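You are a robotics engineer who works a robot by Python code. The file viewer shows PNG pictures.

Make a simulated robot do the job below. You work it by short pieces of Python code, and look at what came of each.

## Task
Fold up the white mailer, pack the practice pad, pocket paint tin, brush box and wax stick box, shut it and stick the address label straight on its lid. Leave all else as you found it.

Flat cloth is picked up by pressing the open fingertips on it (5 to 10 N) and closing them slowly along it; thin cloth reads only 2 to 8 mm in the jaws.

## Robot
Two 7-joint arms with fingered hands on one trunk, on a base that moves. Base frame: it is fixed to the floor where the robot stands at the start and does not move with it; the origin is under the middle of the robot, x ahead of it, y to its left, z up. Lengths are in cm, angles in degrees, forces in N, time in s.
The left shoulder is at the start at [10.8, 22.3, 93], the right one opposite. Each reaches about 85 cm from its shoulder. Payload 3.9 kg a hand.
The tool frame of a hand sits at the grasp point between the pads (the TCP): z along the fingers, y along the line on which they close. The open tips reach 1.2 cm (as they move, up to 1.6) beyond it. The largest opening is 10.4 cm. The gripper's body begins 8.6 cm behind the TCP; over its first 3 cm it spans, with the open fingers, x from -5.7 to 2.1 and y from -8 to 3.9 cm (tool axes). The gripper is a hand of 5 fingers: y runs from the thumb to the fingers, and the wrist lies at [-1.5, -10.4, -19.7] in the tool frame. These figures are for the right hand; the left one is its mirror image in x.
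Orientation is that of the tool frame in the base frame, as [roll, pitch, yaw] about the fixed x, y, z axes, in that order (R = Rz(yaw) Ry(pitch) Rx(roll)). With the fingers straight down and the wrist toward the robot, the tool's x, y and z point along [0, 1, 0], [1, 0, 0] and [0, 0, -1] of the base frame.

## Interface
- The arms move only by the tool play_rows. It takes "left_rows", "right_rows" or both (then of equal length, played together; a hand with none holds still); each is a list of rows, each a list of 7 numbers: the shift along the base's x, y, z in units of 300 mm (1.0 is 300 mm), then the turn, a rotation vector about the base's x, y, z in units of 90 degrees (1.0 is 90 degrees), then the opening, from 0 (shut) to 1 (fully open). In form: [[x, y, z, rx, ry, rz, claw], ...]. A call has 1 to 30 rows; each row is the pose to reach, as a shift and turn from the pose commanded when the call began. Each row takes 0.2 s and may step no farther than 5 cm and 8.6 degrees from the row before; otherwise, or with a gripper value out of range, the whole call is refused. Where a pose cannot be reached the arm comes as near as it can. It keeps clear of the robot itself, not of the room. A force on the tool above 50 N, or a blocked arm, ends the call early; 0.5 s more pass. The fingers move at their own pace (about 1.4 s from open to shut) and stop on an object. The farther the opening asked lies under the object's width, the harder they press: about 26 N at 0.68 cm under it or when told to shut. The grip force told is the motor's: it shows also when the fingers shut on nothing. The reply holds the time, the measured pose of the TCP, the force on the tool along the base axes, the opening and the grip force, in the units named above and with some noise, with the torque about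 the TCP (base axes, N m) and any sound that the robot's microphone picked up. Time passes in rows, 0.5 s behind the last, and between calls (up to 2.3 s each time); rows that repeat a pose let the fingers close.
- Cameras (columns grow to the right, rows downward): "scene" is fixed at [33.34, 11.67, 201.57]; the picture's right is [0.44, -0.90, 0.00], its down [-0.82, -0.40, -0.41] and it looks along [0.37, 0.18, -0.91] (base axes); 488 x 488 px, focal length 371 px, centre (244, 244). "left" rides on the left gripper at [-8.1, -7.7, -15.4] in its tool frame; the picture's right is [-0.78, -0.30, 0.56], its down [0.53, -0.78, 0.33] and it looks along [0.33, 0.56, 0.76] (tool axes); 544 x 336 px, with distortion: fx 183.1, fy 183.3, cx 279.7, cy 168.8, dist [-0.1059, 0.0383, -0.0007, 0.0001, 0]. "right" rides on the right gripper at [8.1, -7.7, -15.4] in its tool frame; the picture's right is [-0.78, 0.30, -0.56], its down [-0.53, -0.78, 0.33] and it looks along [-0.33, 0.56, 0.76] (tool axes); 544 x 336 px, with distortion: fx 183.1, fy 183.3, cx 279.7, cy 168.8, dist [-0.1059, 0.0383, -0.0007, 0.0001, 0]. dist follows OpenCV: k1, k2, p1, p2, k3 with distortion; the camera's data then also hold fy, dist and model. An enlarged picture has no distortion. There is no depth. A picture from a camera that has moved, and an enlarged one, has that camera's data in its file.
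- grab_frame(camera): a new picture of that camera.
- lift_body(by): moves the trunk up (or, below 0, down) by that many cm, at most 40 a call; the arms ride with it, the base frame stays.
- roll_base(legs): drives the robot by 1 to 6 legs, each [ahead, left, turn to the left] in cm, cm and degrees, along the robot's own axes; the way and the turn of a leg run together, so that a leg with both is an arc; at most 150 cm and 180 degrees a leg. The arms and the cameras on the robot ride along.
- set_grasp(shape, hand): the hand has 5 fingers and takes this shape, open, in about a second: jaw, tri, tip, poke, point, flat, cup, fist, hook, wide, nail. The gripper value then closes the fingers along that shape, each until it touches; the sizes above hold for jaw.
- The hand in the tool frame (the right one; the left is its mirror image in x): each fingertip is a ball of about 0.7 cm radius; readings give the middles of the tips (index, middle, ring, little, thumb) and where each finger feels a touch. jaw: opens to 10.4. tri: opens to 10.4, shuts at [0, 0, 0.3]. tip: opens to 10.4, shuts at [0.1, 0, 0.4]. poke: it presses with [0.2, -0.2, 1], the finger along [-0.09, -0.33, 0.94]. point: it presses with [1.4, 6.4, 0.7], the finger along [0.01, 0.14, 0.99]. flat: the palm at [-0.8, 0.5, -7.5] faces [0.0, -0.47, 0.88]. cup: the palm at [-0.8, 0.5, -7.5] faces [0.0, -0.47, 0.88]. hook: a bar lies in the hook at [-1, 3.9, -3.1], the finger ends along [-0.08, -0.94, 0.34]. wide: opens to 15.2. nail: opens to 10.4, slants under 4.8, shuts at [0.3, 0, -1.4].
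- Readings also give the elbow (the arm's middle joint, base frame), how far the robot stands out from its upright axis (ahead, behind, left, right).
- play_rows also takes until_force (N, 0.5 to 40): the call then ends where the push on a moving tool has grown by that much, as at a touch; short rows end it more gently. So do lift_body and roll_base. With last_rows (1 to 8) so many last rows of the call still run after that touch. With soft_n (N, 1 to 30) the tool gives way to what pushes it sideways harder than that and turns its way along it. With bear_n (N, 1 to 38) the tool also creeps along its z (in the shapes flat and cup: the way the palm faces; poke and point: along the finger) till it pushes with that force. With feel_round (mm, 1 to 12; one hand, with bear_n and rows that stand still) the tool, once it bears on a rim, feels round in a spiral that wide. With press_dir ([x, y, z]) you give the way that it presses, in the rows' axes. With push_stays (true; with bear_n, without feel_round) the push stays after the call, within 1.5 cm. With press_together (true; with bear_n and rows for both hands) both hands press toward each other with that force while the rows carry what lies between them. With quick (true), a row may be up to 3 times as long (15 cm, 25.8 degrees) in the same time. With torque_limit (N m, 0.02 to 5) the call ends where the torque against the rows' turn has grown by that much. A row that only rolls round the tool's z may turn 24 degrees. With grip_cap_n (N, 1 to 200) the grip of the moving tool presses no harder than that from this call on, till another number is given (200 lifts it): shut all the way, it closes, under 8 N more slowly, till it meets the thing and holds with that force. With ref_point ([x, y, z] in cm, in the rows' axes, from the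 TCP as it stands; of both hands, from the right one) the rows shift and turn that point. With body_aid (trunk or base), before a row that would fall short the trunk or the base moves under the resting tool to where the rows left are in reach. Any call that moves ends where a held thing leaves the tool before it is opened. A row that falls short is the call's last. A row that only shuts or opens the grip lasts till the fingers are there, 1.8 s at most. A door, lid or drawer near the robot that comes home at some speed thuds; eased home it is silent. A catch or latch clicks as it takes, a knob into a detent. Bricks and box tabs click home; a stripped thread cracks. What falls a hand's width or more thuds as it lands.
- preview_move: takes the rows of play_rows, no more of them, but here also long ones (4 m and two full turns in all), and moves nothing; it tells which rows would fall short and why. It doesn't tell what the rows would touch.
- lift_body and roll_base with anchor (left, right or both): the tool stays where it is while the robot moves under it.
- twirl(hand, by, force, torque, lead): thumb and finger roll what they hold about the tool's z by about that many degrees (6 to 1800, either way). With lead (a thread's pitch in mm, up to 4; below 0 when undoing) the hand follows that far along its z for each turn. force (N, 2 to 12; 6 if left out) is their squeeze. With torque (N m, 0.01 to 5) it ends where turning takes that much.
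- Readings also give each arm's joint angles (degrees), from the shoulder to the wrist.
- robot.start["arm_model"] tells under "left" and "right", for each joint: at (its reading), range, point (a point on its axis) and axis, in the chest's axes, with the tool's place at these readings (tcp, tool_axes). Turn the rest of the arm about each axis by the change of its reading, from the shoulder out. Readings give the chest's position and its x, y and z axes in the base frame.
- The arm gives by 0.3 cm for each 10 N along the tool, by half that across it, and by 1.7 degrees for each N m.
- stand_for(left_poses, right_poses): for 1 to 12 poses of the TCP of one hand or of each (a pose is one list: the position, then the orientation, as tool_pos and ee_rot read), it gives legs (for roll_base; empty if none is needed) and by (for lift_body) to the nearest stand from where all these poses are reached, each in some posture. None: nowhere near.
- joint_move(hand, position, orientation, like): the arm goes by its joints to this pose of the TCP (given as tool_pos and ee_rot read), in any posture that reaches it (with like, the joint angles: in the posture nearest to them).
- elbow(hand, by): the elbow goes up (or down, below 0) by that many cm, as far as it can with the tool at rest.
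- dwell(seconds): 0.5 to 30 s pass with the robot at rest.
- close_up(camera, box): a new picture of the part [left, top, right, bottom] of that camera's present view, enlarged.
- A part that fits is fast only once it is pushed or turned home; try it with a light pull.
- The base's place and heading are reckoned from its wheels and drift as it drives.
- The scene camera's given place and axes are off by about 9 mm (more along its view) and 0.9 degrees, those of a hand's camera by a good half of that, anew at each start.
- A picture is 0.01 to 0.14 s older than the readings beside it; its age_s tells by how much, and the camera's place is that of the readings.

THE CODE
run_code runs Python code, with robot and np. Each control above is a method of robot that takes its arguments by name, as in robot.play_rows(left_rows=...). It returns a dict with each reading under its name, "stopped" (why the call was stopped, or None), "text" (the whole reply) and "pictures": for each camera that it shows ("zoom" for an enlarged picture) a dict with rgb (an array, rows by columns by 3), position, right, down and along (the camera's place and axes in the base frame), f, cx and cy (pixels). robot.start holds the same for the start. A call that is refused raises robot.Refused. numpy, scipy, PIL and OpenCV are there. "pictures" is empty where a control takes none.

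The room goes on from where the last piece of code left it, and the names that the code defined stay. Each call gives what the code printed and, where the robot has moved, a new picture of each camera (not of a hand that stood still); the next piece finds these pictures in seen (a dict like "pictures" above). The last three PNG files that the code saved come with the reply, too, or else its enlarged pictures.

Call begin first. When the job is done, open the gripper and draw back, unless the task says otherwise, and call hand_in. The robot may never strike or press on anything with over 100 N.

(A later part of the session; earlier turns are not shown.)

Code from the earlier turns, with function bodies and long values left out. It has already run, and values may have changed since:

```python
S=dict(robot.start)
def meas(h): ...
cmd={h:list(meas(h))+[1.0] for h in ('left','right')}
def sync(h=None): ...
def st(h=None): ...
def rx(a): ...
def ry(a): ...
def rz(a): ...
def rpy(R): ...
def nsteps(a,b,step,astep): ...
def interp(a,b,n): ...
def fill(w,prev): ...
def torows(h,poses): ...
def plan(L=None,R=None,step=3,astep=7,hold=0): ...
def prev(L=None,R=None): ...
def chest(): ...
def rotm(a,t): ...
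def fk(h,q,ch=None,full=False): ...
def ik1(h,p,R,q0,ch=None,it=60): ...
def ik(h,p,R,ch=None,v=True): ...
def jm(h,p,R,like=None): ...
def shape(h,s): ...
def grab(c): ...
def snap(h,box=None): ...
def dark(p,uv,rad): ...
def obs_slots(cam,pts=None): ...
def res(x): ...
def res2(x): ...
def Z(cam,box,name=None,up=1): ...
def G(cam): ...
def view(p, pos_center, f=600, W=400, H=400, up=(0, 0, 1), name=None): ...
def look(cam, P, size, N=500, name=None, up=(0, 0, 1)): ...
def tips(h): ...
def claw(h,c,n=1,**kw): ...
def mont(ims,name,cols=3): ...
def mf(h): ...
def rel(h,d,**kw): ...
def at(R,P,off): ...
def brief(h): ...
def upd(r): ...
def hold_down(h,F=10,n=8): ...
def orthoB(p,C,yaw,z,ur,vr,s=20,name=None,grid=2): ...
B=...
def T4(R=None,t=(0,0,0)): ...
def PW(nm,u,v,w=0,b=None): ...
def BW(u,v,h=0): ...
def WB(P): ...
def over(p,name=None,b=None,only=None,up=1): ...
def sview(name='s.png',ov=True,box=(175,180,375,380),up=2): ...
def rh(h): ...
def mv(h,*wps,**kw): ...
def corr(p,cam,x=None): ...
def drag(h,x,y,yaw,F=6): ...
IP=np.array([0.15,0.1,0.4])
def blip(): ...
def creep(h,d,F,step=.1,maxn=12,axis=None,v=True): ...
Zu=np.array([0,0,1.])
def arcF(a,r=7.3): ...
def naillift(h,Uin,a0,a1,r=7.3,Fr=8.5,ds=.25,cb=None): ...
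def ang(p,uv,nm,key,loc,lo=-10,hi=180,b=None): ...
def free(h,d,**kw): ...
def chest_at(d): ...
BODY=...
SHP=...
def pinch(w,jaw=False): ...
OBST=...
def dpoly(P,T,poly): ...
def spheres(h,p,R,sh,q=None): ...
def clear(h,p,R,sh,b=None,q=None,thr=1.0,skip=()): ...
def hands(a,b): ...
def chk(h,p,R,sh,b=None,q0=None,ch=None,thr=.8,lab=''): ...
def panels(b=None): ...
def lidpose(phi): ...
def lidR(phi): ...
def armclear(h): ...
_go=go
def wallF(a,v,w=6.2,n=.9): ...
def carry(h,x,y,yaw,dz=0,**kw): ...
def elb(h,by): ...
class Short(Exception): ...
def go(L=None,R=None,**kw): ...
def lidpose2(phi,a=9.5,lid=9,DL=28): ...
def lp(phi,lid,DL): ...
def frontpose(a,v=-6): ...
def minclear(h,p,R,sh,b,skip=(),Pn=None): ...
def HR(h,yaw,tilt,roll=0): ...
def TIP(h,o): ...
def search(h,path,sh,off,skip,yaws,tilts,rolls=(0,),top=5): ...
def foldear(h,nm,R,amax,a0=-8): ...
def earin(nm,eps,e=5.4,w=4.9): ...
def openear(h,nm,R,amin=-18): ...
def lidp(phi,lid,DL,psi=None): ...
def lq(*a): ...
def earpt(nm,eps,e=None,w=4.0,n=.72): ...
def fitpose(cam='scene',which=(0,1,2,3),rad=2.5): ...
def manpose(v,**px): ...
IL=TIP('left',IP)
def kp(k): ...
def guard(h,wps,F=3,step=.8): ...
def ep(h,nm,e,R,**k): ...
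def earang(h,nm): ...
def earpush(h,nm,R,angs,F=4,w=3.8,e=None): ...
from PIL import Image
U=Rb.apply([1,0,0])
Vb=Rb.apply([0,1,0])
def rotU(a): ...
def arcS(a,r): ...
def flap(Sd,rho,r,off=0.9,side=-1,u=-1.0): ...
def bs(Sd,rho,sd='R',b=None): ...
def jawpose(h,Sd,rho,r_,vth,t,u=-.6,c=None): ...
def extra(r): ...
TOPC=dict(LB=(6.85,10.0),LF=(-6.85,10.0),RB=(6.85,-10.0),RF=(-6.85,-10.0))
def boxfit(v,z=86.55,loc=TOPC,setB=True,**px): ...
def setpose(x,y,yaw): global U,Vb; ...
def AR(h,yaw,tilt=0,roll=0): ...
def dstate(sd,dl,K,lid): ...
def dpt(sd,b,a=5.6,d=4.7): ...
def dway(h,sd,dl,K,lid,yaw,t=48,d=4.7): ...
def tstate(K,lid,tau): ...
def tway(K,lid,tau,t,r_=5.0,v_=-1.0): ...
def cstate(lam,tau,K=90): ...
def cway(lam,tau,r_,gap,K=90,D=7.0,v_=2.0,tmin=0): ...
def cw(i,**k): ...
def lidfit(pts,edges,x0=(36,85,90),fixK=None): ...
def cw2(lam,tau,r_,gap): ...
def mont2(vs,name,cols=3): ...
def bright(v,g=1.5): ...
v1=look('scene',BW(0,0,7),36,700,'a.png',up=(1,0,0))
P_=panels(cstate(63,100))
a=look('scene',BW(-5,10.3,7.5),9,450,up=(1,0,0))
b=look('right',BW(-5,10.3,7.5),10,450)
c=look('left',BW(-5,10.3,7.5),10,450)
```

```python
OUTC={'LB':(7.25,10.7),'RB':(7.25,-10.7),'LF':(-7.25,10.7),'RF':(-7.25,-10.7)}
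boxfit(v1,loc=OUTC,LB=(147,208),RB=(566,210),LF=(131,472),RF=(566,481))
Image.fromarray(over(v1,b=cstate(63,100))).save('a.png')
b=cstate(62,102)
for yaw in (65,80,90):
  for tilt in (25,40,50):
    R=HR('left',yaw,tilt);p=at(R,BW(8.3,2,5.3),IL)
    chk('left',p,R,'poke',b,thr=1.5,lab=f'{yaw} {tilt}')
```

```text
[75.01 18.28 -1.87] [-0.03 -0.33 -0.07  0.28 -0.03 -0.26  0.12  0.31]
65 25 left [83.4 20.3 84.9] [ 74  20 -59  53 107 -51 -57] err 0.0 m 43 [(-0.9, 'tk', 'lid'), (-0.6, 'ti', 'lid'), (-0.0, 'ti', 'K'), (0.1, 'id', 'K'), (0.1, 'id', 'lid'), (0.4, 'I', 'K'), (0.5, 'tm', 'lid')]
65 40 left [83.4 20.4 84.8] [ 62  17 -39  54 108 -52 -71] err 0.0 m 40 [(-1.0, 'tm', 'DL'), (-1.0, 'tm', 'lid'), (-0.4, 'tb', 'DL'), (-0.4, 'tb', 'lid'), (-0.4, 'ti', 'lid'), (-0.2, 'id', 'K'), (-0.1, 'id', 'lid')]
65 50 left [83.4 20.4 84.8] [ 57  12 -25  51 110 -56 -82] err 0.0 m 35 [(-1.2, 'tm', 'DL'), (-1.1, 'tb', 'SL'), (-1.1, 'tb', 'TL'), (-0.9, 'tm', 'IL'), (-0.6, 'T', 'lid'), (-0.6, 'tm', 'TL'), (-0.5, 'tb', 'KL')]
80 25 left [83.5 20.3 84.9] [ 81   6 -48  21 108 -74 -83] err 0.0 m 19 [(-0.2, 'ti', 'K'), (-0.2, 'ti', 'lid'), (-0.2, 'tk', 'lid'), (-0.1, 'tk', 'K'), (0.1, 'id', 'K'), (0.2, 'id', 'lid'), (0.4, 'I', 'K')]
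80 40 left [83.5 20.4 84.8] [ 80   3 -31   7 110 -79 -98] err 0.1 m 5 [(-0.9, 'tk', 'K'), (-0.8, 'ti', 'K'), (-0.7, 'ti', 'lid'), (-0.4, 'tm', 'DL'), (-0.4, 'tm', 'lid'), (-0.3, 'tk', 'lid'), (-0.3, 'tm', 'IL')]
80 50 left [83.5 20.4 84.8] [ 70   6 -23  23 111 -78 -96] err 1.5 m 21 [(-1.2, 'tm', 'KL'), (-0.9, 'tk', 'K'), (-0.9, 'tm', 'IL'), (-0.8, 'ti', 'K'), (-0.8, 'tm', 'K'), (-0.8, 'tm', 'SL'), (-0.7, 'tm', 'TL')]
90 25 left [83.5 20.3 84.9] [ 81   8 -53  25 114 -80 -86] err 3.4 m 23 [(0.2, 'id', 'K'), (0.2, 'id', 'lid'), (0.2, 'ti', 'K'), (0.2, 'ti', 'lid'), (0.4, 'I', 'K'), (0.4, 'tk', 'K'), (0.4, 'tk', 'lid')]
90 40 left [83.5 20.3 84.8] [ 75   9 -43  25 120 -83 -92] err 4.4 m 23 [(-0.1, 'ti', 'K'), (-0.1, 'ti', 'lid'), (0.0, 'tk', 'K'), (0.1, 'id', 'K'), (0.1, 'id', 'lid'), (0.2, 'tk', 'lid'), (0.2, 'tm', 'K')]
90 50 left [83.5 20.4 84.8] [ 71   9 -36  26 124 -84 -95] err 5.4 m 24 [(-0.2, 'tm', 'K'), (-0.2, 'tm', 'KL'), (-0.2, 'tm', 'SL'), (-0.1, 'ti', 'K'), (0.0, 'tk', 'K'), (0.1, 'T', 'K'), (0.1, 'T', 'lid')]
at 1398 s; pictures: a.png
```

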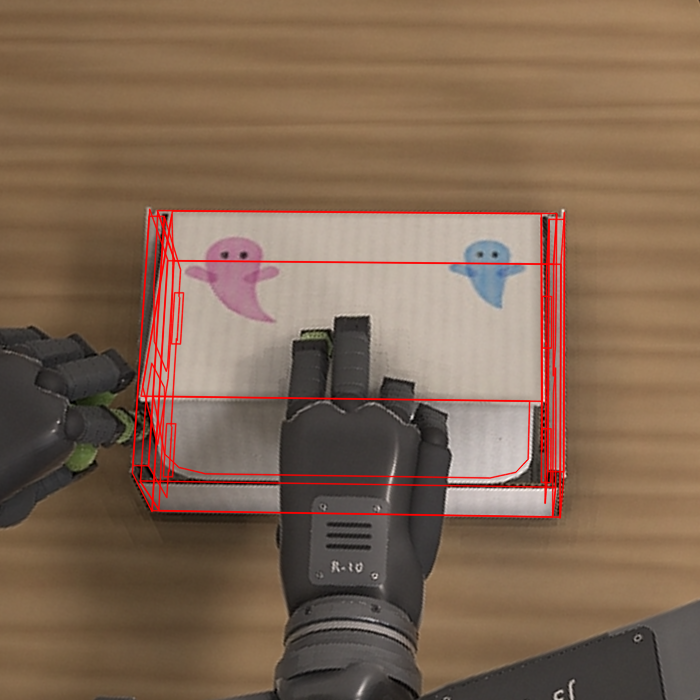

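```python
print(SHP.keys());print(SHP['poke']);print(SHP.get('point'));print(BODY)
for yaw in (50,65,75):
  for tilt in (5,15):
   for roll in (0,):
    R=HR('left',yaw,tilt,roll);p=at(R,BW(8.2,2,5.8),IL)
    chk('left',p,R,'poke',b,thr=1.5,lab=f'{yaw} {tilt} {roll}')
```

```text
dict_keys(['nail', 'poke'])
[((-1, 3, -4.8), 1, 'p2'), ((-2.8, 2.8, -5.2), 1, 'p3'), ((-4.5, 2.2, -5.8), 1, 'p4'), ((-0.9, -0.4, -4.7), 0.65, 't2'), ((-1, 0.9, -4), 0.7, 'd2'), ((-2.5, -0.7, -5.5), 0.65, 't3'), ((-3.6, -0.8, -6.2), 0.6, 't4'), ((0.2, -4.4, -7), 1.1, 'tm'), ((0.2, -4.4, -4.7), 0.9, 'tk'), ((0.4, -2, -3.3), 0.8, 'ti'), ((0.8, -0.2, -4), 0.75, 'T'), ((0.4, 1.7, -4.2), 0.9, 'ip'), ((0.3, 0.8, -1.6), 0.7, 'id'), ((0.15, 0.1, 0.4), 0.6, 'I')]
None
[((-1.5, -10.4, -19.7), 5.2, 'wrist'), ((-1.5, -7, -15.2), 4, 'flange'), ((-1.7, -3.5, -11.5), 3.6, 'palm'), ((0.7, 1, -9.3), 1.5, 'k1'), ((-1.5, 1.2, -9.3), 1.5, 'k2'), ((-3.9, 0.7, -9.5), 1.5, 'k4'), ((0.3, -5, -9), 1.6, 'tb'), ((8.4, -8.2, -16), 2.6, 'cam'), ((4.5, -7.5, -15.5), 1.2, 'mast')]
50 5 0 left [83.3 20.2 85.5] [ 92  18 -87  57  97 -47 -18] err 0.0 m 41 [(0.3, 'I', 'K'), (0.6, 'id', 'K'), (0.6, 'id', 'lid'), (0.7, 'ti', 'lid'), (0.8, 'I', 'lid'), (1.0, 'tk', 'lid'), (1.4, 'ti', 'K')]
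50 15 0 left [83.3 20.3 85.5] [ 89  24 -87  65  98 -36 -19] err 0.0 m 47 [(-0.1, 'tk', 'lid'), (0.1, 'ti', 'lid'), (0.3, 'I', 'K'), (0.5, 'id', 'K'), (0.5, 'id', 'lid'), (0.8, 'I', 'lid'), (1.1, 'ti', 'K')]
65 5 0 left [83.4 20.2 85.5] [ 88  12 -75  43 102 -60 -45] err 0.0 m 35 [(0.3, 'I', 'K'), (0.5, 'id', 'K'), (0.5, 'id', 'lid'), (0.8, 'I', 'lid'), (1.0, 'ti', 'lid'), (1.3, 'ti', 'K'), (1.5, 'tk', 'lid')]
65 15 0 left [83.3 20.3 85.5] [ 82  18 -69  50 105 -54 -49] err 0.0 m 41 [(0.3, 'I', 'K'), (0.4, 'id', 'K'), (0.4, 'ti', 'lid'), (0.5, 'id', 'lid'), (0.5, 'tk', 'lid'), (0.8, 'I', 'lid'), (0.9, 'ti', 'K')]
75 5 0 left [83.4 20.2 85.5] [ 89   6 -69  28 105 -70 -63] err 0.0 m 26 [(0.3, 'I', 'K'), (0.3, 'wrist', 'shelf'), (0.4, 'id', 'K'), (0.5, 'id', 'lid'), (0.8, 'I', 'lid'), (1.1, 'ti', 'lid'), (1.3, 'ti', 'K')]
75 15 0 left [83.4 20.2 85.5] [ 83  11 -61  35 107 -66 -66] err 0.0 m 33 [(0.3, 'I', 'K'), (0.4, 'id', 'K'), (0.4, 'id', 'lid'), (0.7, 'ti', 'lid'), (0.8, 'I', 'lid'), (0.8, 'ti', 'K'), (1.0, 'tk', 'lid')]
at 1398 s; pictures: none, as the robot has not moved
```

```python
sync('left')
R0=cmd['left'][1];R1=HR('left',55,8)
w=[(cmd['left'][0]+np.array([0,2,1.5]),R0),(at(R0,BW(-2,15.5,11),IL),R0),(at(R1,BW(9,14,12),IL),R1),(at(R1,BW(10,2.5,11),IL),R1),(at(R1,BW(9.0,2,6.0),IL),R1)]
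for p,R in w: chk('left',p,R,'poke',b,thr=1.5)
```

```text
left [70.2 31.4 89.1] [ 51  58 -50 106 110 -23 -43] err 0.0 m 38 []
 left [73.4 34.2 90.5] [ 50  53 -41  97 112 -33 -48] err 0.0 m 47 []
 left [84.5 32.2 91.7] [ 91  28 -73  53 104 -62 -39] err 0.0 m 51 [(1.9, 'flange', 'shelf'), (2.3, 'palm', 'shelf'), (2.7, 'wrist', 'shelf')]
 left [85.1 20.7 90.7] [ 93  16 -79  48 102 -55 -31] err 0.0 m 39 [(1.8, 'flange', 'shelf'), (2.0, 'wrist', 'shelf'), (2.9, 'palm', 'shelf')]
 left [84.1 20.2 85.7] [ 89  17 -81  52 100 -49 -30] err 0.0 m 40 [(1.1, 'I', 'K'), (1.2, 'ti', 'lid'), (1.3, 'I', 'lid'), (1.3, 'id', 'K'), (1.3, 'id', 'lid'), (1.4, 'ti', 'K'), (1.4, 'tk', 'lid')]
at 1398 s; pictures: none, as the robot has not moved
```

```python
R1=HR('left',52,10);Rm_=HR('left',52,25)
w=[(cmd['left'][0]+np.array([0,2,1.2]),R0),(at(R0,BW(-2,15,9),IL),R0),(at(Rm_,BW(4,15,8.8),IL),Rm_),(at(R1,BW(9.3,13,8.3),IL),R1),(at(R1,BW(9.6,7,7.8),IL),R1),(at(R1,BW(9.4,2,7),IL),R1),(at(R1,BW(9.0,2,6.0),IL),R1)]
for p,R in w: chk('left',p,R,'poke',b,thr=1.5)
```

```text
left [70.2 31.4 88.8] [ 50  57 -50 106 110 -23 -44] err 0.0 m 38 []
 left [73.4 33.7 88.5] [ 47  51 -40  96 112 -33 -50] err 0.0 m 48 []
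 left [79.5 33.4 88.4] [ 75  46 -66  80 108 -40 -39] err 0.0 m 56 []
 left [84.8 31.2 88. ] [ 87  29 -74  56 103 -54 -36] err 0.0 m 52 []
 left [84.9 25.2 87.5] [ 89  24 -79  56 101 -50 -30] err 0.0 m 47 []
 left [84.5 20.2 86.7] [ 90  19 -83  55 100 -46 -25] err 0.0 m 42 [(1.5, 'I', 'K'), (1.5, 'I', 'lid')]
 left [84.1 20.2 85.7] [ 89  19 -84  57 100 -45 -24] err 0.0 m 42 [(1.0, 'ti', 'lid'), (1.1, 'I', 'K'), (1.1, 'tk', 'lid'), (1.3, 'I', 'lid'), (1.3, 'id', 'K'), (1.3, 'id', 'lid'), (1.3, 'ti', 'K')]
at 1398 s; pictures: none, as the robot has not moved
```

```python
r=go(L=w[:6],step=2,hold=1,v=False);brief('left');brief('right')
guard('left',w[6],F=3)
print([WB(t).round(2) for t in tips('left')[:1]])
v1=look('scene',BW(0,0,7),36,700,'a.png',up=(1,0,0))
```

```text
left tcp [84.6  20.   86.53] idx [84.41 19.75 86.21] thb [83.52 20.53 90.54] F [ 0.2 -0.3 -0.9] touch None
right tcp [69.45 18.57 90.14] idx [72.44 19.32 91.96] thb [67.19 18.62 87.87] F [-2.3 -0.4  8.5] touch [[0.95, 2.98, 0.62], [-0.86, 3.02, 0.6], None, None, [-0.01, -2.92, 0.73]]
Traceback (most recent call last):
  File "code7", line 49, in go
    out=plan(L,R,step,astep,hold);N=len(next(iter(out.values())))
  File "code7", line 43, in plan
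    k=max(nsteps(prev[h],nx[h],step,astep) for h in W)
  File "code7", line 43, in <genexpr>
    k=max(nsteps(prev[h],nx[h],step,astep) for h in W)
          ~~~~~~^^^^^^^^^^^^^^^^^^^^^^^^^^
  File "code7", line 27, in nsteps
    return max(1,int(np.ceil(max(np.linalg.norm(b[0]-a[0])/step,np.degrees((b[1]*a[1].inv()).magnitude())/astep)-1e-6)))
                                                                            ~~~~^~~~~~~~~~~
TypeError: unsupported operand type(s) for *: 'float' and 'scipy.spatial.transform._rotation.Rotation'
at 1402 s; pictures: scene, left
```

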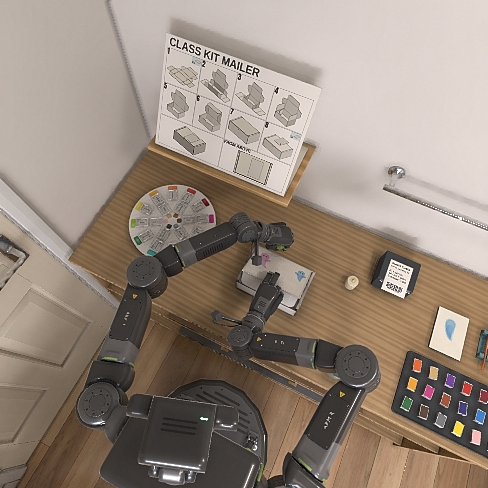

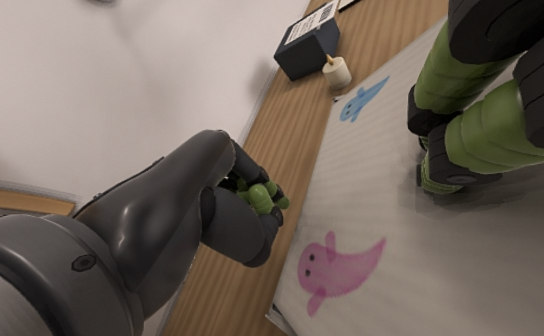

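```python
guard('left',[w[6]],F=3)
print(WB(tips('left')[0]).round(2))
f=creep('left',-U,1.2,step=.15,maxn=10)
print(WB(tips('left')[0]).round(2),mf('left'))
a=look('scene',BW(0,0,7),36,600,up=(1,0,0));c=look('left',BW(8,2,6),14,600)
Image.fromarray(np.hstack([np.asarray(x['rgb']).astype(np.uint8) for x in (a,c)])).save('a.png')
```

```text
left tcp [84.1  20.21 85.65] idx [83.91 19.96 85.33] thb [83.02 20.74 89.66] F [1.  0.4 0.1] touch None
[8.83 1.98 6.03]
left tcp [82.57 20.16 85.76] idx [82.56 19.79 85.49] thb [81.49 20.68 89.77] F [3.64 0.55 0.77] touch [[-0.75, -0.23, 0.34], None, None, None, [-0.61, -2.31, -1.98]]
[7.5  1.76 6.19] [3.64 0.55 0.77]
at 1411 s; pictures: scene, left, a.png
```

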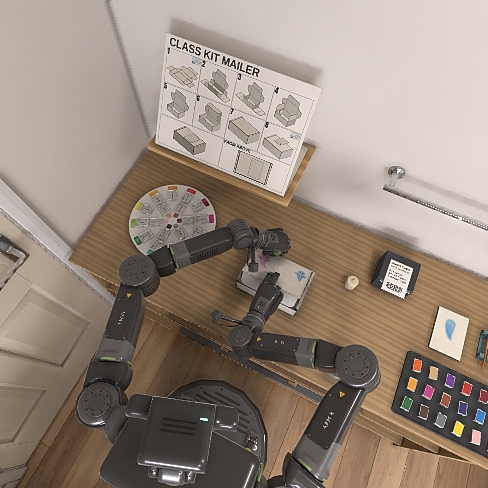

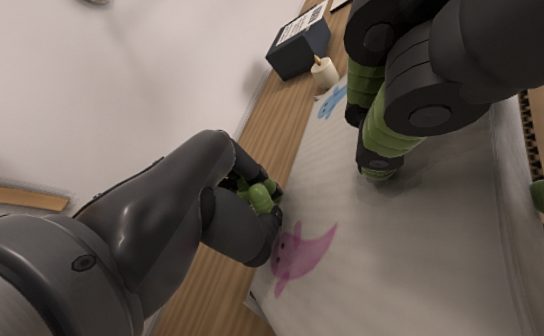

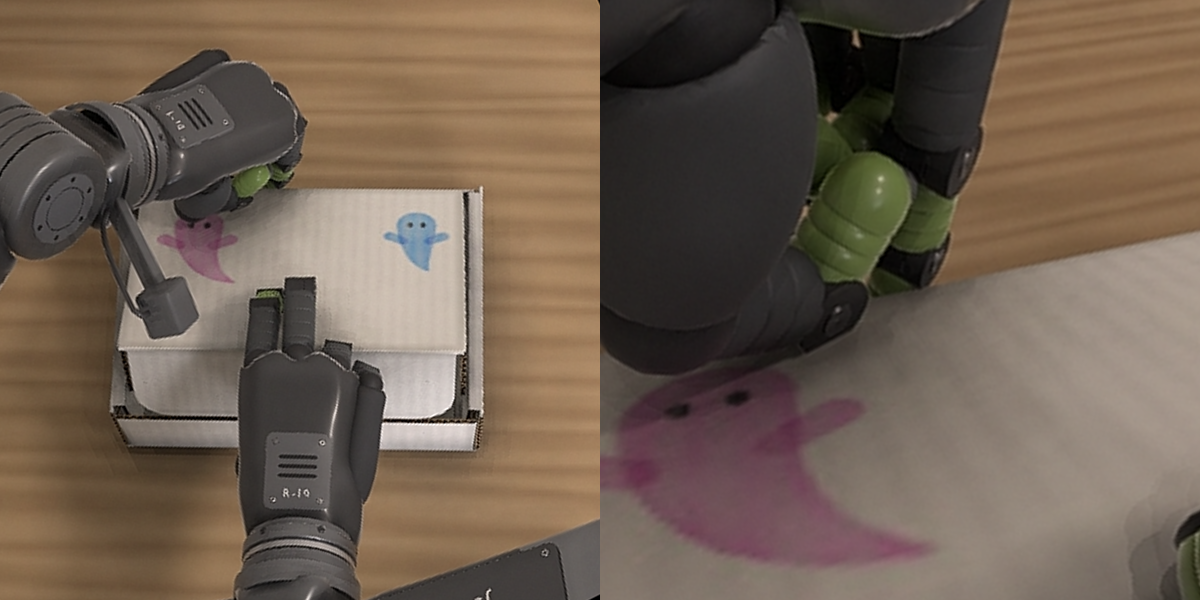

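```python
rel('left',np.array([0,0,.35])+.1*U,hold=2,v=False);brief('left')
for l,t in((63,100),(60,100),(60,104),(60,108),(64,108),(68,106)):
    p,R,c=cw2(l,t,4.9,.1);bb=cstate(l,t);print(l,t,p.round(2),round(c,2),'tip',WB(PW('tuck',6.75,0,-.15,bb)).round(2),'thumb',PW('tuck',4.9,0,-.87,bb).round(2))
print(WB(PW('F',-7.2,0,.15)),WB(PW('F',-7.2,0,-.15)),WB(PW('K',7.2,0,-.15)))
```

```text
left tcp [82.64 20.32 85.93] idx [82.54 20.08 85.65] thb [81.5  20.89 89.82] F [ 1.94  0.02 -1.08] touch [[-0.61, -0.07, 0.1], None, None, None, None]
63 100 [70.07 18.49 90.38] 0.49 tip [-7.3   0.    6.92] thumb [67.57 18.52 88.2 ]
60 100 [70.3  18.48 91.01] 0.49 tip [-7.29  0.    7.68] thumb [67.69 18.52 88.96]
60 104 [70.61 18.47 90.83] 0.49 tip [-6.84  0.    7.52] thumb [67.99 18.51 88.8 ]
60 108 [70.95 18.46 90.67] 0.49 tip [-6.39 -0.    7.4 ] thumb [68.31 18.5  88.66]
64 108 [70.67 18.47 89.87] 0.49 tip [-6.38  0.    6.45] thumb [68.18 18.5  87.68]
68 106 [70.27 18.48 89.11] 0.49 tip [-6.54  0.    5.53] thumb [67.95 18.51 86.74]
[-7.49 -0.    7.07] [-7.79 -0.    7.05] [7.35 0.   7.07]
at 1412 s; pictures: scene
```

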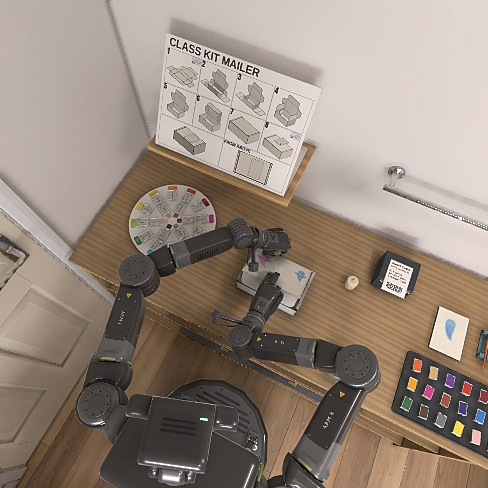

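```python
setpose(B['x']-.25,B['y'],B['yaw'])
for l,t in((61,99),(60,103),(60,107)):
    r=go(R=[cw2(l,t,5.1,.1)],step=.4,hold=2,v=False);print(l,t,extra(r));brief('right');print('   L',mf('left'))
def front3(name='a.png'):
    a=look('scene',BW(-5,0,7),26,600,up=(1,0,0));c=look('right',BW(-7,3,7),18,600)
    Image.fromarray(np.hstack([np.asarray(x['rgb']).astype(np.uint8) for x in (a,c)])).save(name);return a,c
a,c=front3()
```

```text
61 99 []
right tcp [69.73 18.44 90.83] idx [72.6  19.2  92.52] thb [67.14 18.66 88.52] F [-1.43  0.57  0.89] touch [None, None, None, None, [-0.06, -3.01, 0.75]]
   L [ 1.15  0.07 -0.84]
['left_touch: [[-0.79, -0.36, -0.04], -, -, -, -]', 'right_touch: [-, -, -, -, [-0.01, -2.99, 0.78]]', "right joints allow a turn about the tool's z of: [60.0, -200.0]", 'stopped in row 2 (right hand): the held thing left the tool; the commanded pose is now the measured one']
Traceback (most recent call last):
  File "code225", line 3, in <module>
    r=go(R=[cw2(l,t,5.1,.1)],step=.4,hold=2,v=False);print(l,t,extra(r));brief('right');print('   L',mf('left'))
  File "code63", line 14, in go
    blip();raise Short(r['stopped'])
           ^^^^^^^^^^^^^^^^^^^^^^^^^
Short: stopped in row 2 (right hand): the held thing left the tool; the commanded pose is now the measured one
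at 1414 s; pictures: scene, right
```

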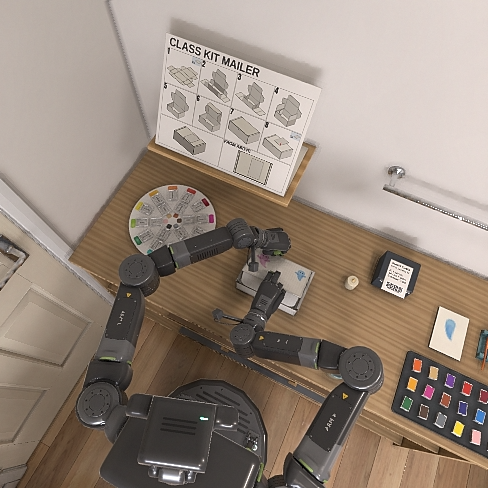

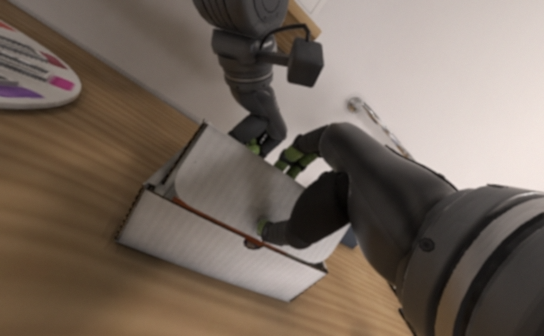

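```python
def front3(name='a.png'):
    a=look('scene',BW(-5,0,7),26,600,up=(1,0,0));c=look('right',BW(-7,3,7),18,600)
    Image.fromarray(np.hstack([np.asarray(x['rgb']).astype(np.uint8) for x in (a,c)])).save(name);return a,c
for l,t in((60,103),(60,107)):
    r=_go(R=[cw2(l,t,5.1,.1)],step=.4,hold=2,v=False);print(l,t,r['stopped']);brief('right');print('   L',mf('left'))
a,c=front3()
```

```text
60 103 None
right tcp [70.13 18.72 90.76] idx [73.03 19.5  92.38] thb [67.66 18.84 88.49] F [-2.26  0.05  0.9 ] touch [None, None, None, None, [-0.01, -2.99, 0.78]]
   L [1.09 0.11 0.31]
60 107 None
right tcp [70.41 18.57 90.61] idx [73.33 19.35 92.2 ] thb [67.88 18.6  88.43] F [-2.02 -0.61  1.25] touch [None, None, None, None, [-0.06, -2.79, 0.81]]
   L [ 1.02  0.26 -0.03]
at 1416 s; pictures: scene, right, a.png
```

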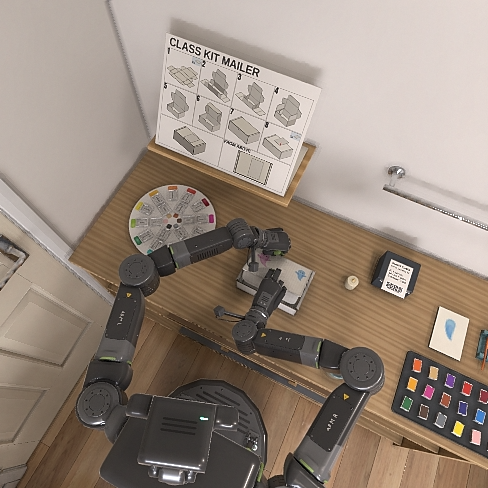

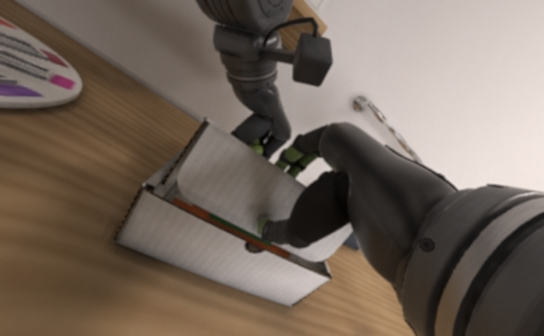

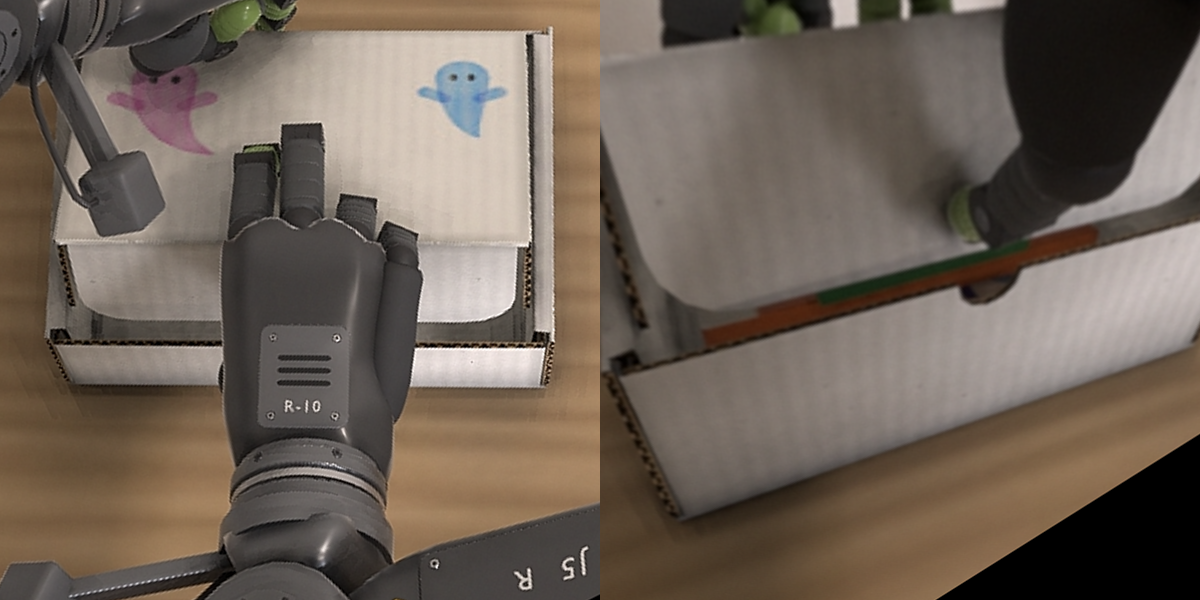

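```python
for l,t in((62.5,107),(64.5,106.5),(66,106)):
    r=_go(R=[cw2(l,t,5.1,.1)],step=.4,hold=2,v=False);print(l,t,r['stopped'],[x for x in extra(r) if 'heard' in x]);brief('right');print('   L',mf('left'))
    if mf('right')[2]>5: break
a,c=front3()
```

```text
62.5 107 None []
right tcp [70.46 18.65 89.98] idx [73.24 19.47 91.7 ] thb [68.02 18.68 87.61] F [-1.97  0.26  0.84] touch [None, None, None, None, [-0.01, -2.88, 0.84]]
   L [ 2.5  -0.63 -0.51]
64.5 106.5 None []
right tcp [70.19 18.7  89.65] idx [72.9  19.53 91.48] thb [67.85 18.72 87.19] F [-2.13  0.39  0.8 ] touch [None, None, None, None, [-0.06, -3.0, 0.73]]
   L [ 2.42 -0.05 -0.74]
66 106 None []
right tcp [69.99 18.62 89.39] idx [72.65 19.44 91.28] thb [67.71 18.65 86.88] F [-2.34  0.15  1.14] touch [None, None, None, None, [-0.05, -2.82, 0.62]]
   L [ 2.57  0.06 -1.12]
at 1420 s; pictures: scene, right, a.png
```

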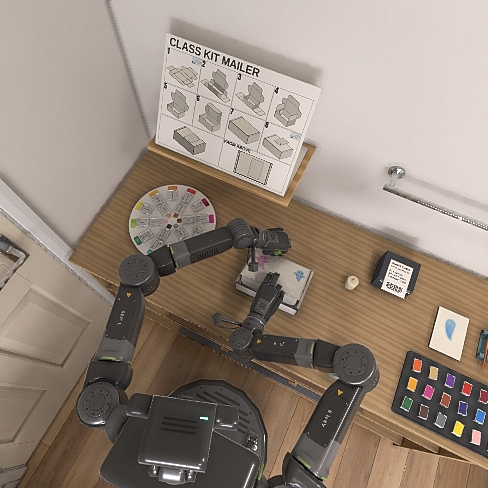

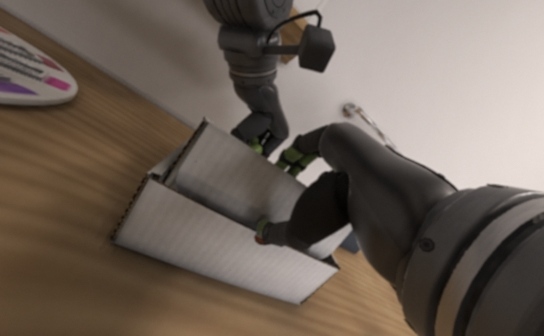

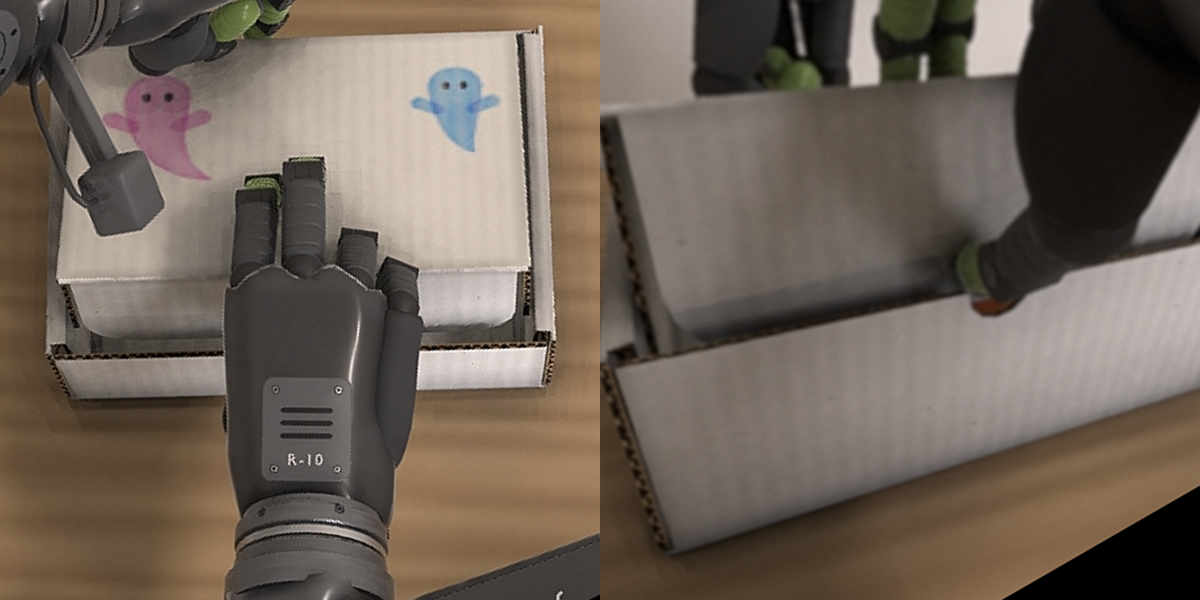

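```python
p0,R0,c0=cmd['right']
for du,dz in((-.5,.08),(-1.0,.15),(-1.5,.25),(-2.1,.4)):
    r=_go(R=[(p0+du*U+dz*Zu,R0,c0)],step=.4,hold=1,v=False);print(du,r['stopped'],[x for x in extra(r) if 'heard' in x]);brief('right');print('   L',mf('left'))
    if mf('right')[2]>6: break
a,c=front3()
```

```text
-0.5 None []
right tcp [69.58 18.74 89.45] idx [72.24 19.56 91.34] thb [67.36 18.76 86.96] F [-0.7 -0.4  1.3] touch [[0.78, 2.52, 0.67], None, None, None, [0.07, -2.85, 0.77]]
   L [ 1.4 -0.2 -0.1]
-1.0 None []
right tcp [69.18 18.61 89.51] idx [72.04 19.46 91.48] thb [66.86 18.66 87.05] F [ 0.  -0.5  0.9] touch [[0.9, 2.73, 0.62], [-0.99, 2.81, 0.67], None, None, [-0.03, -3.0, 0.87]]
   L [ 0.2 -0.2 -0.4]
-1.5 None []
right tcp [68.49 18.9  89.69] idx [71.11 19.75 91.55] thb [66.19 18.93 87.21] F [ 1.3 -0.5  1.4] touch [[0.93, 2.72, 0.63], [-0.83, 2.68, 0.68], None, None, None]
   L [-0.5 -0.2  0.5]
-2.1 None []
right tcp [67.83 18.84 89.68] idx [70.55 19.67 91.61] thb [65.53 18.87 87.2 ] F [0.8 0.5 1. ] touch [[0.92, 2.64, 0.6], [-0.85, 2.85, 0.62], None, None, None]
   L [ 0.  -0.1  0.6]
at 1425 s; pictures: scene, right, a.png
```

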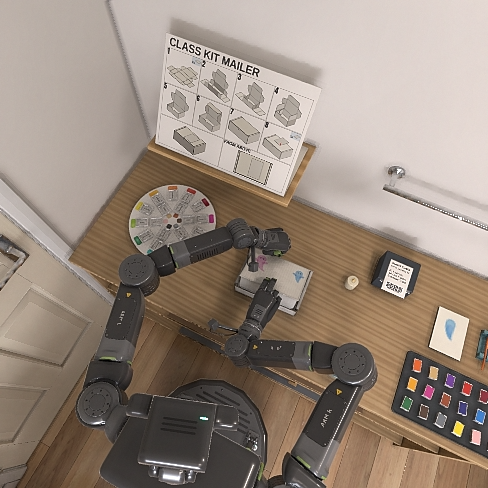

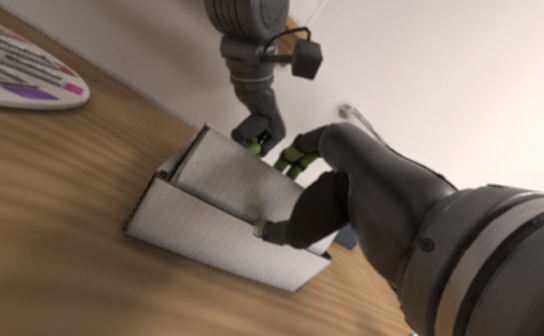

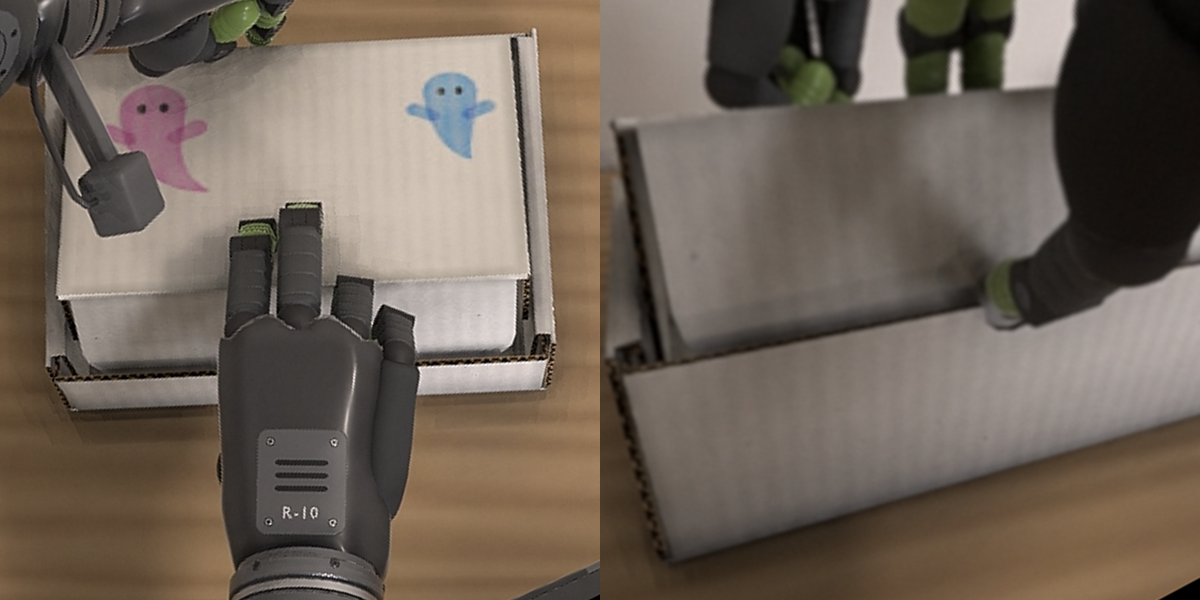

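```python
OUTC={'LB':(7.25,10.45),'RB':(7.25,-10.45),'LF':(-7.45,10.45),'RF':(-7.45,-10.45)}
boxfit(a,loc=OUTC,RB=(536,29),LF=(50,377),RF=(556,356))
setpose(B['x']-.2,B['y'],B['yaw'])
t=tips('right');Fm=(t[0]+t[1])/2;print(WB(Fm),WB(t[4]))
bb=cstate(67,100);H=PW('lid',0,0,0,bb);d=Fm-H;print(np.hypot(d@U,d[2]))
Rr=cmd['right'][1];print(Rr.inv().apply(Fm-meas('right')[0]))
```

```text
[74.29 18.42  1.42] [-0.29  0.22  0.17 -0.54  0.12  0.32]
[-3.56  0.46 12.31] [-8.55  0.66  7.9 ]
11.993540401551046
[0.04 3.29 0.38]
at 1425 s; pictures: none, as the robot has not moved
```

```python
el0=np.degrees(np.arctan2(d[2],-(d@U)));print(el0)
Vv=(Fm-H)@Vb
def lidway(el,c,rad=12.0):
    P=H+rad*(-np.cos(np.radians(el))*U+np.sin(np.radians(el))*Zu)+Vv*Vb
    return (at(Rr,P,[0.04,.75+5.2*c,.38]),Rr,c)
for el,c_ in((el0-1.5,.6),(el0-5,.62),(el0-9,.62),(el0-13,.62)):
    r=_go(R=[lidway(el,c_)],step=.4,hold=2,v=False);print(round(el,1),r['stopped'],[x for x in extra(r) if 'heard' in x]);brief('right');print('   L',mf('left'))
    if mf('right')[2]>6: break
a,c=front3()
```

```text
26.17108235361884
24.7 None []
right tcp [67.23 19.21 89.  ] idx [70.34 20.08 91.3 ] thb [64.61 19.3  86.15] F [ 0.71 -0.83  2.16] touch [[0.88, 3.26, 0.66], [-0.8, 3.37, 0.63], None, None, None]
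   L [-0.12 -0.54 -0.05]
21.2 None []
right tcp [66.87 19.02 88.11] idx [70.08 19.75 90.43] thb [64.04 19.13 85.16] F [0.77 0.52 1.76] touch [[0.77, 3.45, 0.71], [-0.86, 3.4, 0.75], None, None, None]
   L [0.14 0.26 0.12]
17.2 None []
right tcp [66.78 19.15 87.29] idx [69.98 19.9  89.65] thb [63.95 19.26 84.34] F [ 0.63 -0.09  1.53] touch [[0.76, 3.52, 0.82], [-0.89, 3.4, 0.83], None, None, None]
   L [ 0.16 -0.21  0.04]
13.2 None []
right tcp [66.47 19.09 86.68] idx [69.66 19.91 88.97] thb [63.63 19.21 83.74] F [0.28 0.02 1.57] touch [[0.89, 3.41, 0.85], [-0.92, 3.41, 0.7], None, None, None]
   L [-0.33  0.03 -0.27]
at 1430 s; pictures: scene, right, a.png
```

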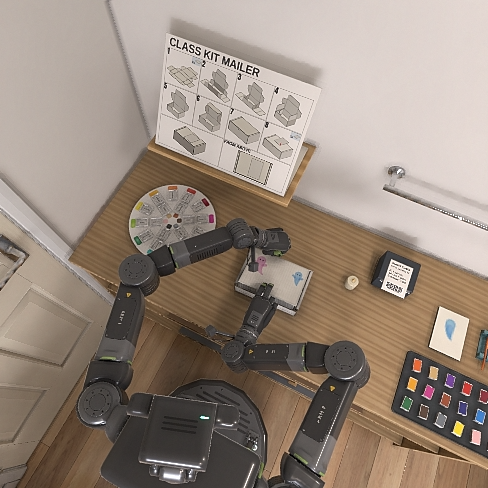

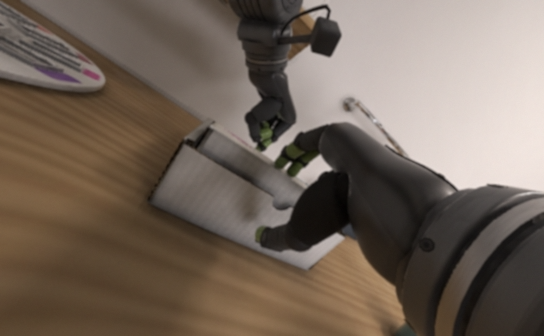

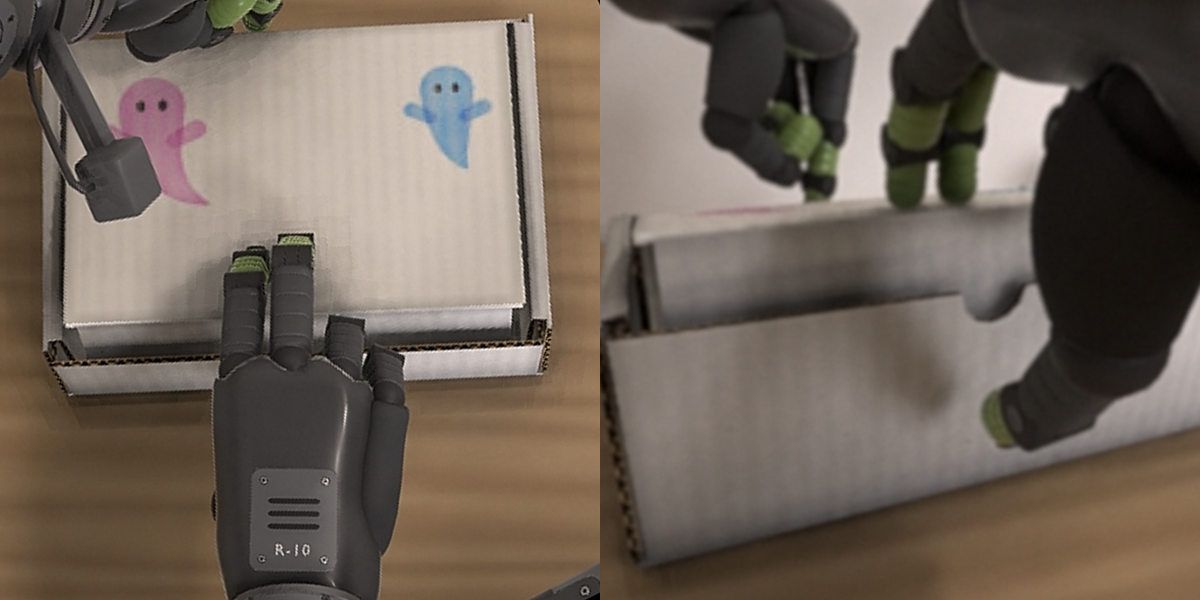

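```python
for el in (10.5,8,6.5,5,4,3,2.2,1.5):
    r=_go(R=[lidway(el,.62)],step=.3,hold=2,v=False);print(round(el,1),r['stopped'],[x for x in extra(r) if 'heard' in x]);brief('right')
    if mf('right')[2]>7: break
a,c=front3()
```

```text
10.5 None []
right tcp [66.31 19.21 86.09] idx [69.5  20.03 88.38] thb [63.47 19.33 83.15] F [ 0.07 -0.19  1.83] touch [[0.91, 3.35, 0.84], None, None, None, None]
8 None []
right tcp [66.33 19.02 85.53] idx [69.48 19.73 87.87] thb [63.49 19.13 82.59] F [-0.1   0.47  1.03] touch [[0.83, 3.48, 0.77], None, None, None, None]
6.5 None []
right tcp [66.37 18.97 85.18] idx [69.54 19.8  87.54] thb [63.53 19.08 82.24] F [-0.02  0.02  1.3 ] touch [[0.91, 3.53, 0.82], [-0.84, 3.48, 0.81], None, None, None]
5 None []
right tcp [66.3  19.01 84.83] idx [69.47 19.84 87.19] thb [63.46 19.12 81.89] F [-0.18  0.17  1.42] touch [[0.88, 3.46, 0.86], [-0.86, 3.63, 0.93], None, None, None]
4 None []
right tcp [66.18 19.06 84.63] idx [69.29 19.75 87.  ] thb [63.34 19.17 81.69] F [ 0.25 -0.42  1.26] touch [[0.85, 3.51, 0.82], [-0.8, 3.64, 0.9], None, None, None]
3 None []
right tcp [66.15 19.19 84.53] idx [69.41 20.03 86.83] thb [63.31 19.3  81.59] F [-0.24  0.29  1.5 ] touch [[0.91, 3.44, 0.94], [-0.73, 3.46, 0.99], None, None, None]
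2.2 None []
right tcp [66.22 19.17 84.37] idx [69.4  19.88 86.75] thb [63.38 19.28 81.43] F [-0.39  0.17  2.25] touch [[0.8, 3.49, 0.71], [-0.62, 3.81, 1.07], None, None, None]
1.5 None []
right tcp [66.24 19.22 84.32] idx [69.38 19.99 86.65] thb [63.43 19.34 81.35] F [-0.91 -0.22  4.36] touch [[0.96, 3.61, 0.83], [-0.74, 3.92, 1.15], None, None, None]
at 1439 s; pictures: scene, right, a.png
```

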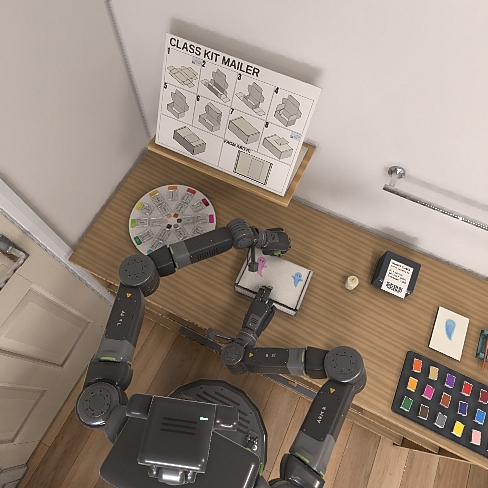

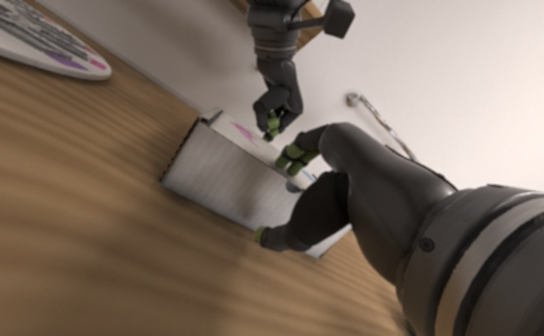

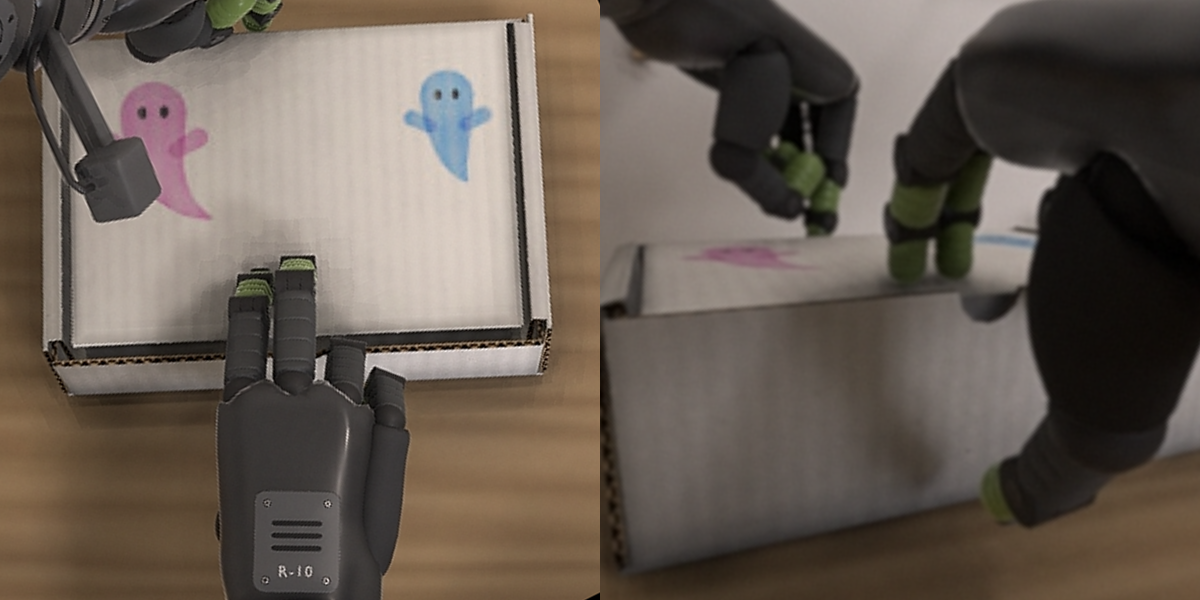

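```python
for el in (3,4.5,6,8,12):
    r=_go(R=[lidway(el,.62)],step=.3,hold=2,v=False);print(round(el,1),r['stopped'],[x for x in extra(r) if 'heard' in x]);brief('right')
R1=cmd['left'][1]
w=[(at(R1,BW(10.3,2,6.6),IL),R1),(at(R1,BW(10.3,7,7.8),IL),R1),(at(R1,BW(9.5,14,8.3),IL),R1),(at(Rm_,BW(4,18,10),IL),Rm_)]
for p,R in w: chk('left',p,R,'poke',cstate(90,90),thr=1.5)
```

```text
3 None []
right tcp [66.24 19.18 84.39] idx [69.39 19.96 86.71] thb [63.42 19.29 81.43] F [0.06 0.19 2.61] touch [[0.91, 3.57, 0.92], [-0.69, 3.81, 1.1], None, None, None]
4.5 None []
right tcp [66.1  18.98 84.72] idx [69.16 19.77 86.94] thb [63.27 19.09 81.77] F [ 0.2  -0.41 -0.16] touch None
6 None []
right tcp [66.05 19.16 85.09] idx [69.33 20.   87.45] thb [63.22 19.27 82.14] F [-0.15  0.    0.45] touch None
8 None []
right tcp [66.21 19.09 85.57] idx [69.49 19.92 87.93] thb [63.38 19.2  82.62] F [-0.27 -0.18  0.1 ] touch None
12 None []
right tcp [66.48 19.02 86.43] idx [69.76 19.85 88.8 ] thb [63.65 19.13 83.48] F [-0.24 -0.1  -0.37] touch None
 left [84.4 20.9 86.3] [ 87  19 -77  57  94 -48 -24] err 0.0 m 42 []
 left [84.2 25.9 87.5] [ 87  25 -74  60  96 -51 -28] err 0.0 m 48 []
 left [83.3 32.9 88. ] [ 85  34 -72  63 100 -55 -34] err 0.0 m 57 []
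 left [77.6 36.8 89.6] [ 73  52 -62  85 109 -42 -40] err 0.0 m 55 []
at 1444 s; pictures: scene, right
```

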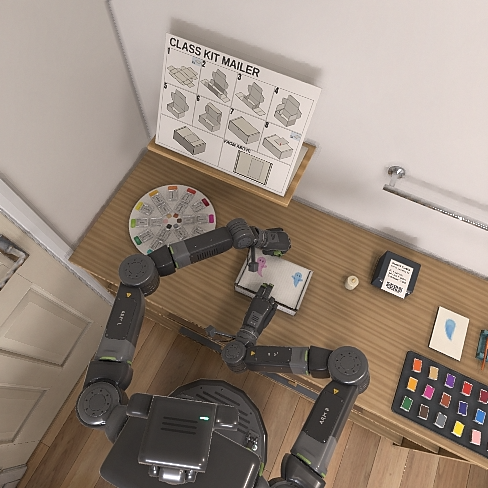

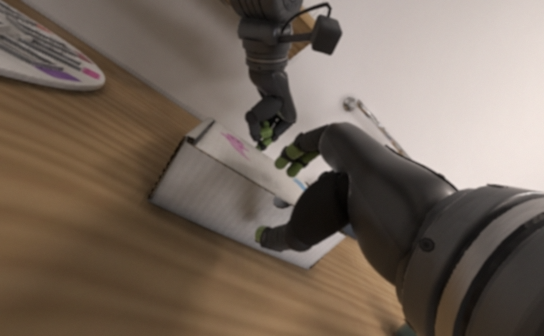

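```python
rel('right',[0,1.0,1.0],hold=1,v=False)
rel('left',-.45*U,hold=2,v=False);brief('left')
rel('right',1.5*U,hold=2,v=False);brief('right')
for i in range(14):
    rel('right',.15*U,hold=2,v=False);fr=mf('right');print(i,tips('right')[4].round(2),fr,mf('left'),S['right_touch'],)
    if -fr@U>5: break
a,c=front3()
```

```text
left tcp [82.32 20.27 85.94] idx [82.09 19.98 85.66] thb [81.18 20.85 89.83] F [ 0.04  0.   -0.28] touch None
right tcp [67.96 20.12 87.36] idx [71.24 20.95 89.73] thb [65.13 20.23 84.41] F [-0.1   0.39 -0.25] touch None
Traceback (most recent call last):
  File "code233", line 5, in <module>
    rel('right',.15*U,hold=2,v=False);fr=mf('right');print(i,tips('right')[4].round(2),fr,mf('left'),S['right_touch'],)
                                                                                                     ~^^^^^^^^^^^^^^^
KeyError: 'right_touch'
at 1447 s; pictures: scene, right, left
```

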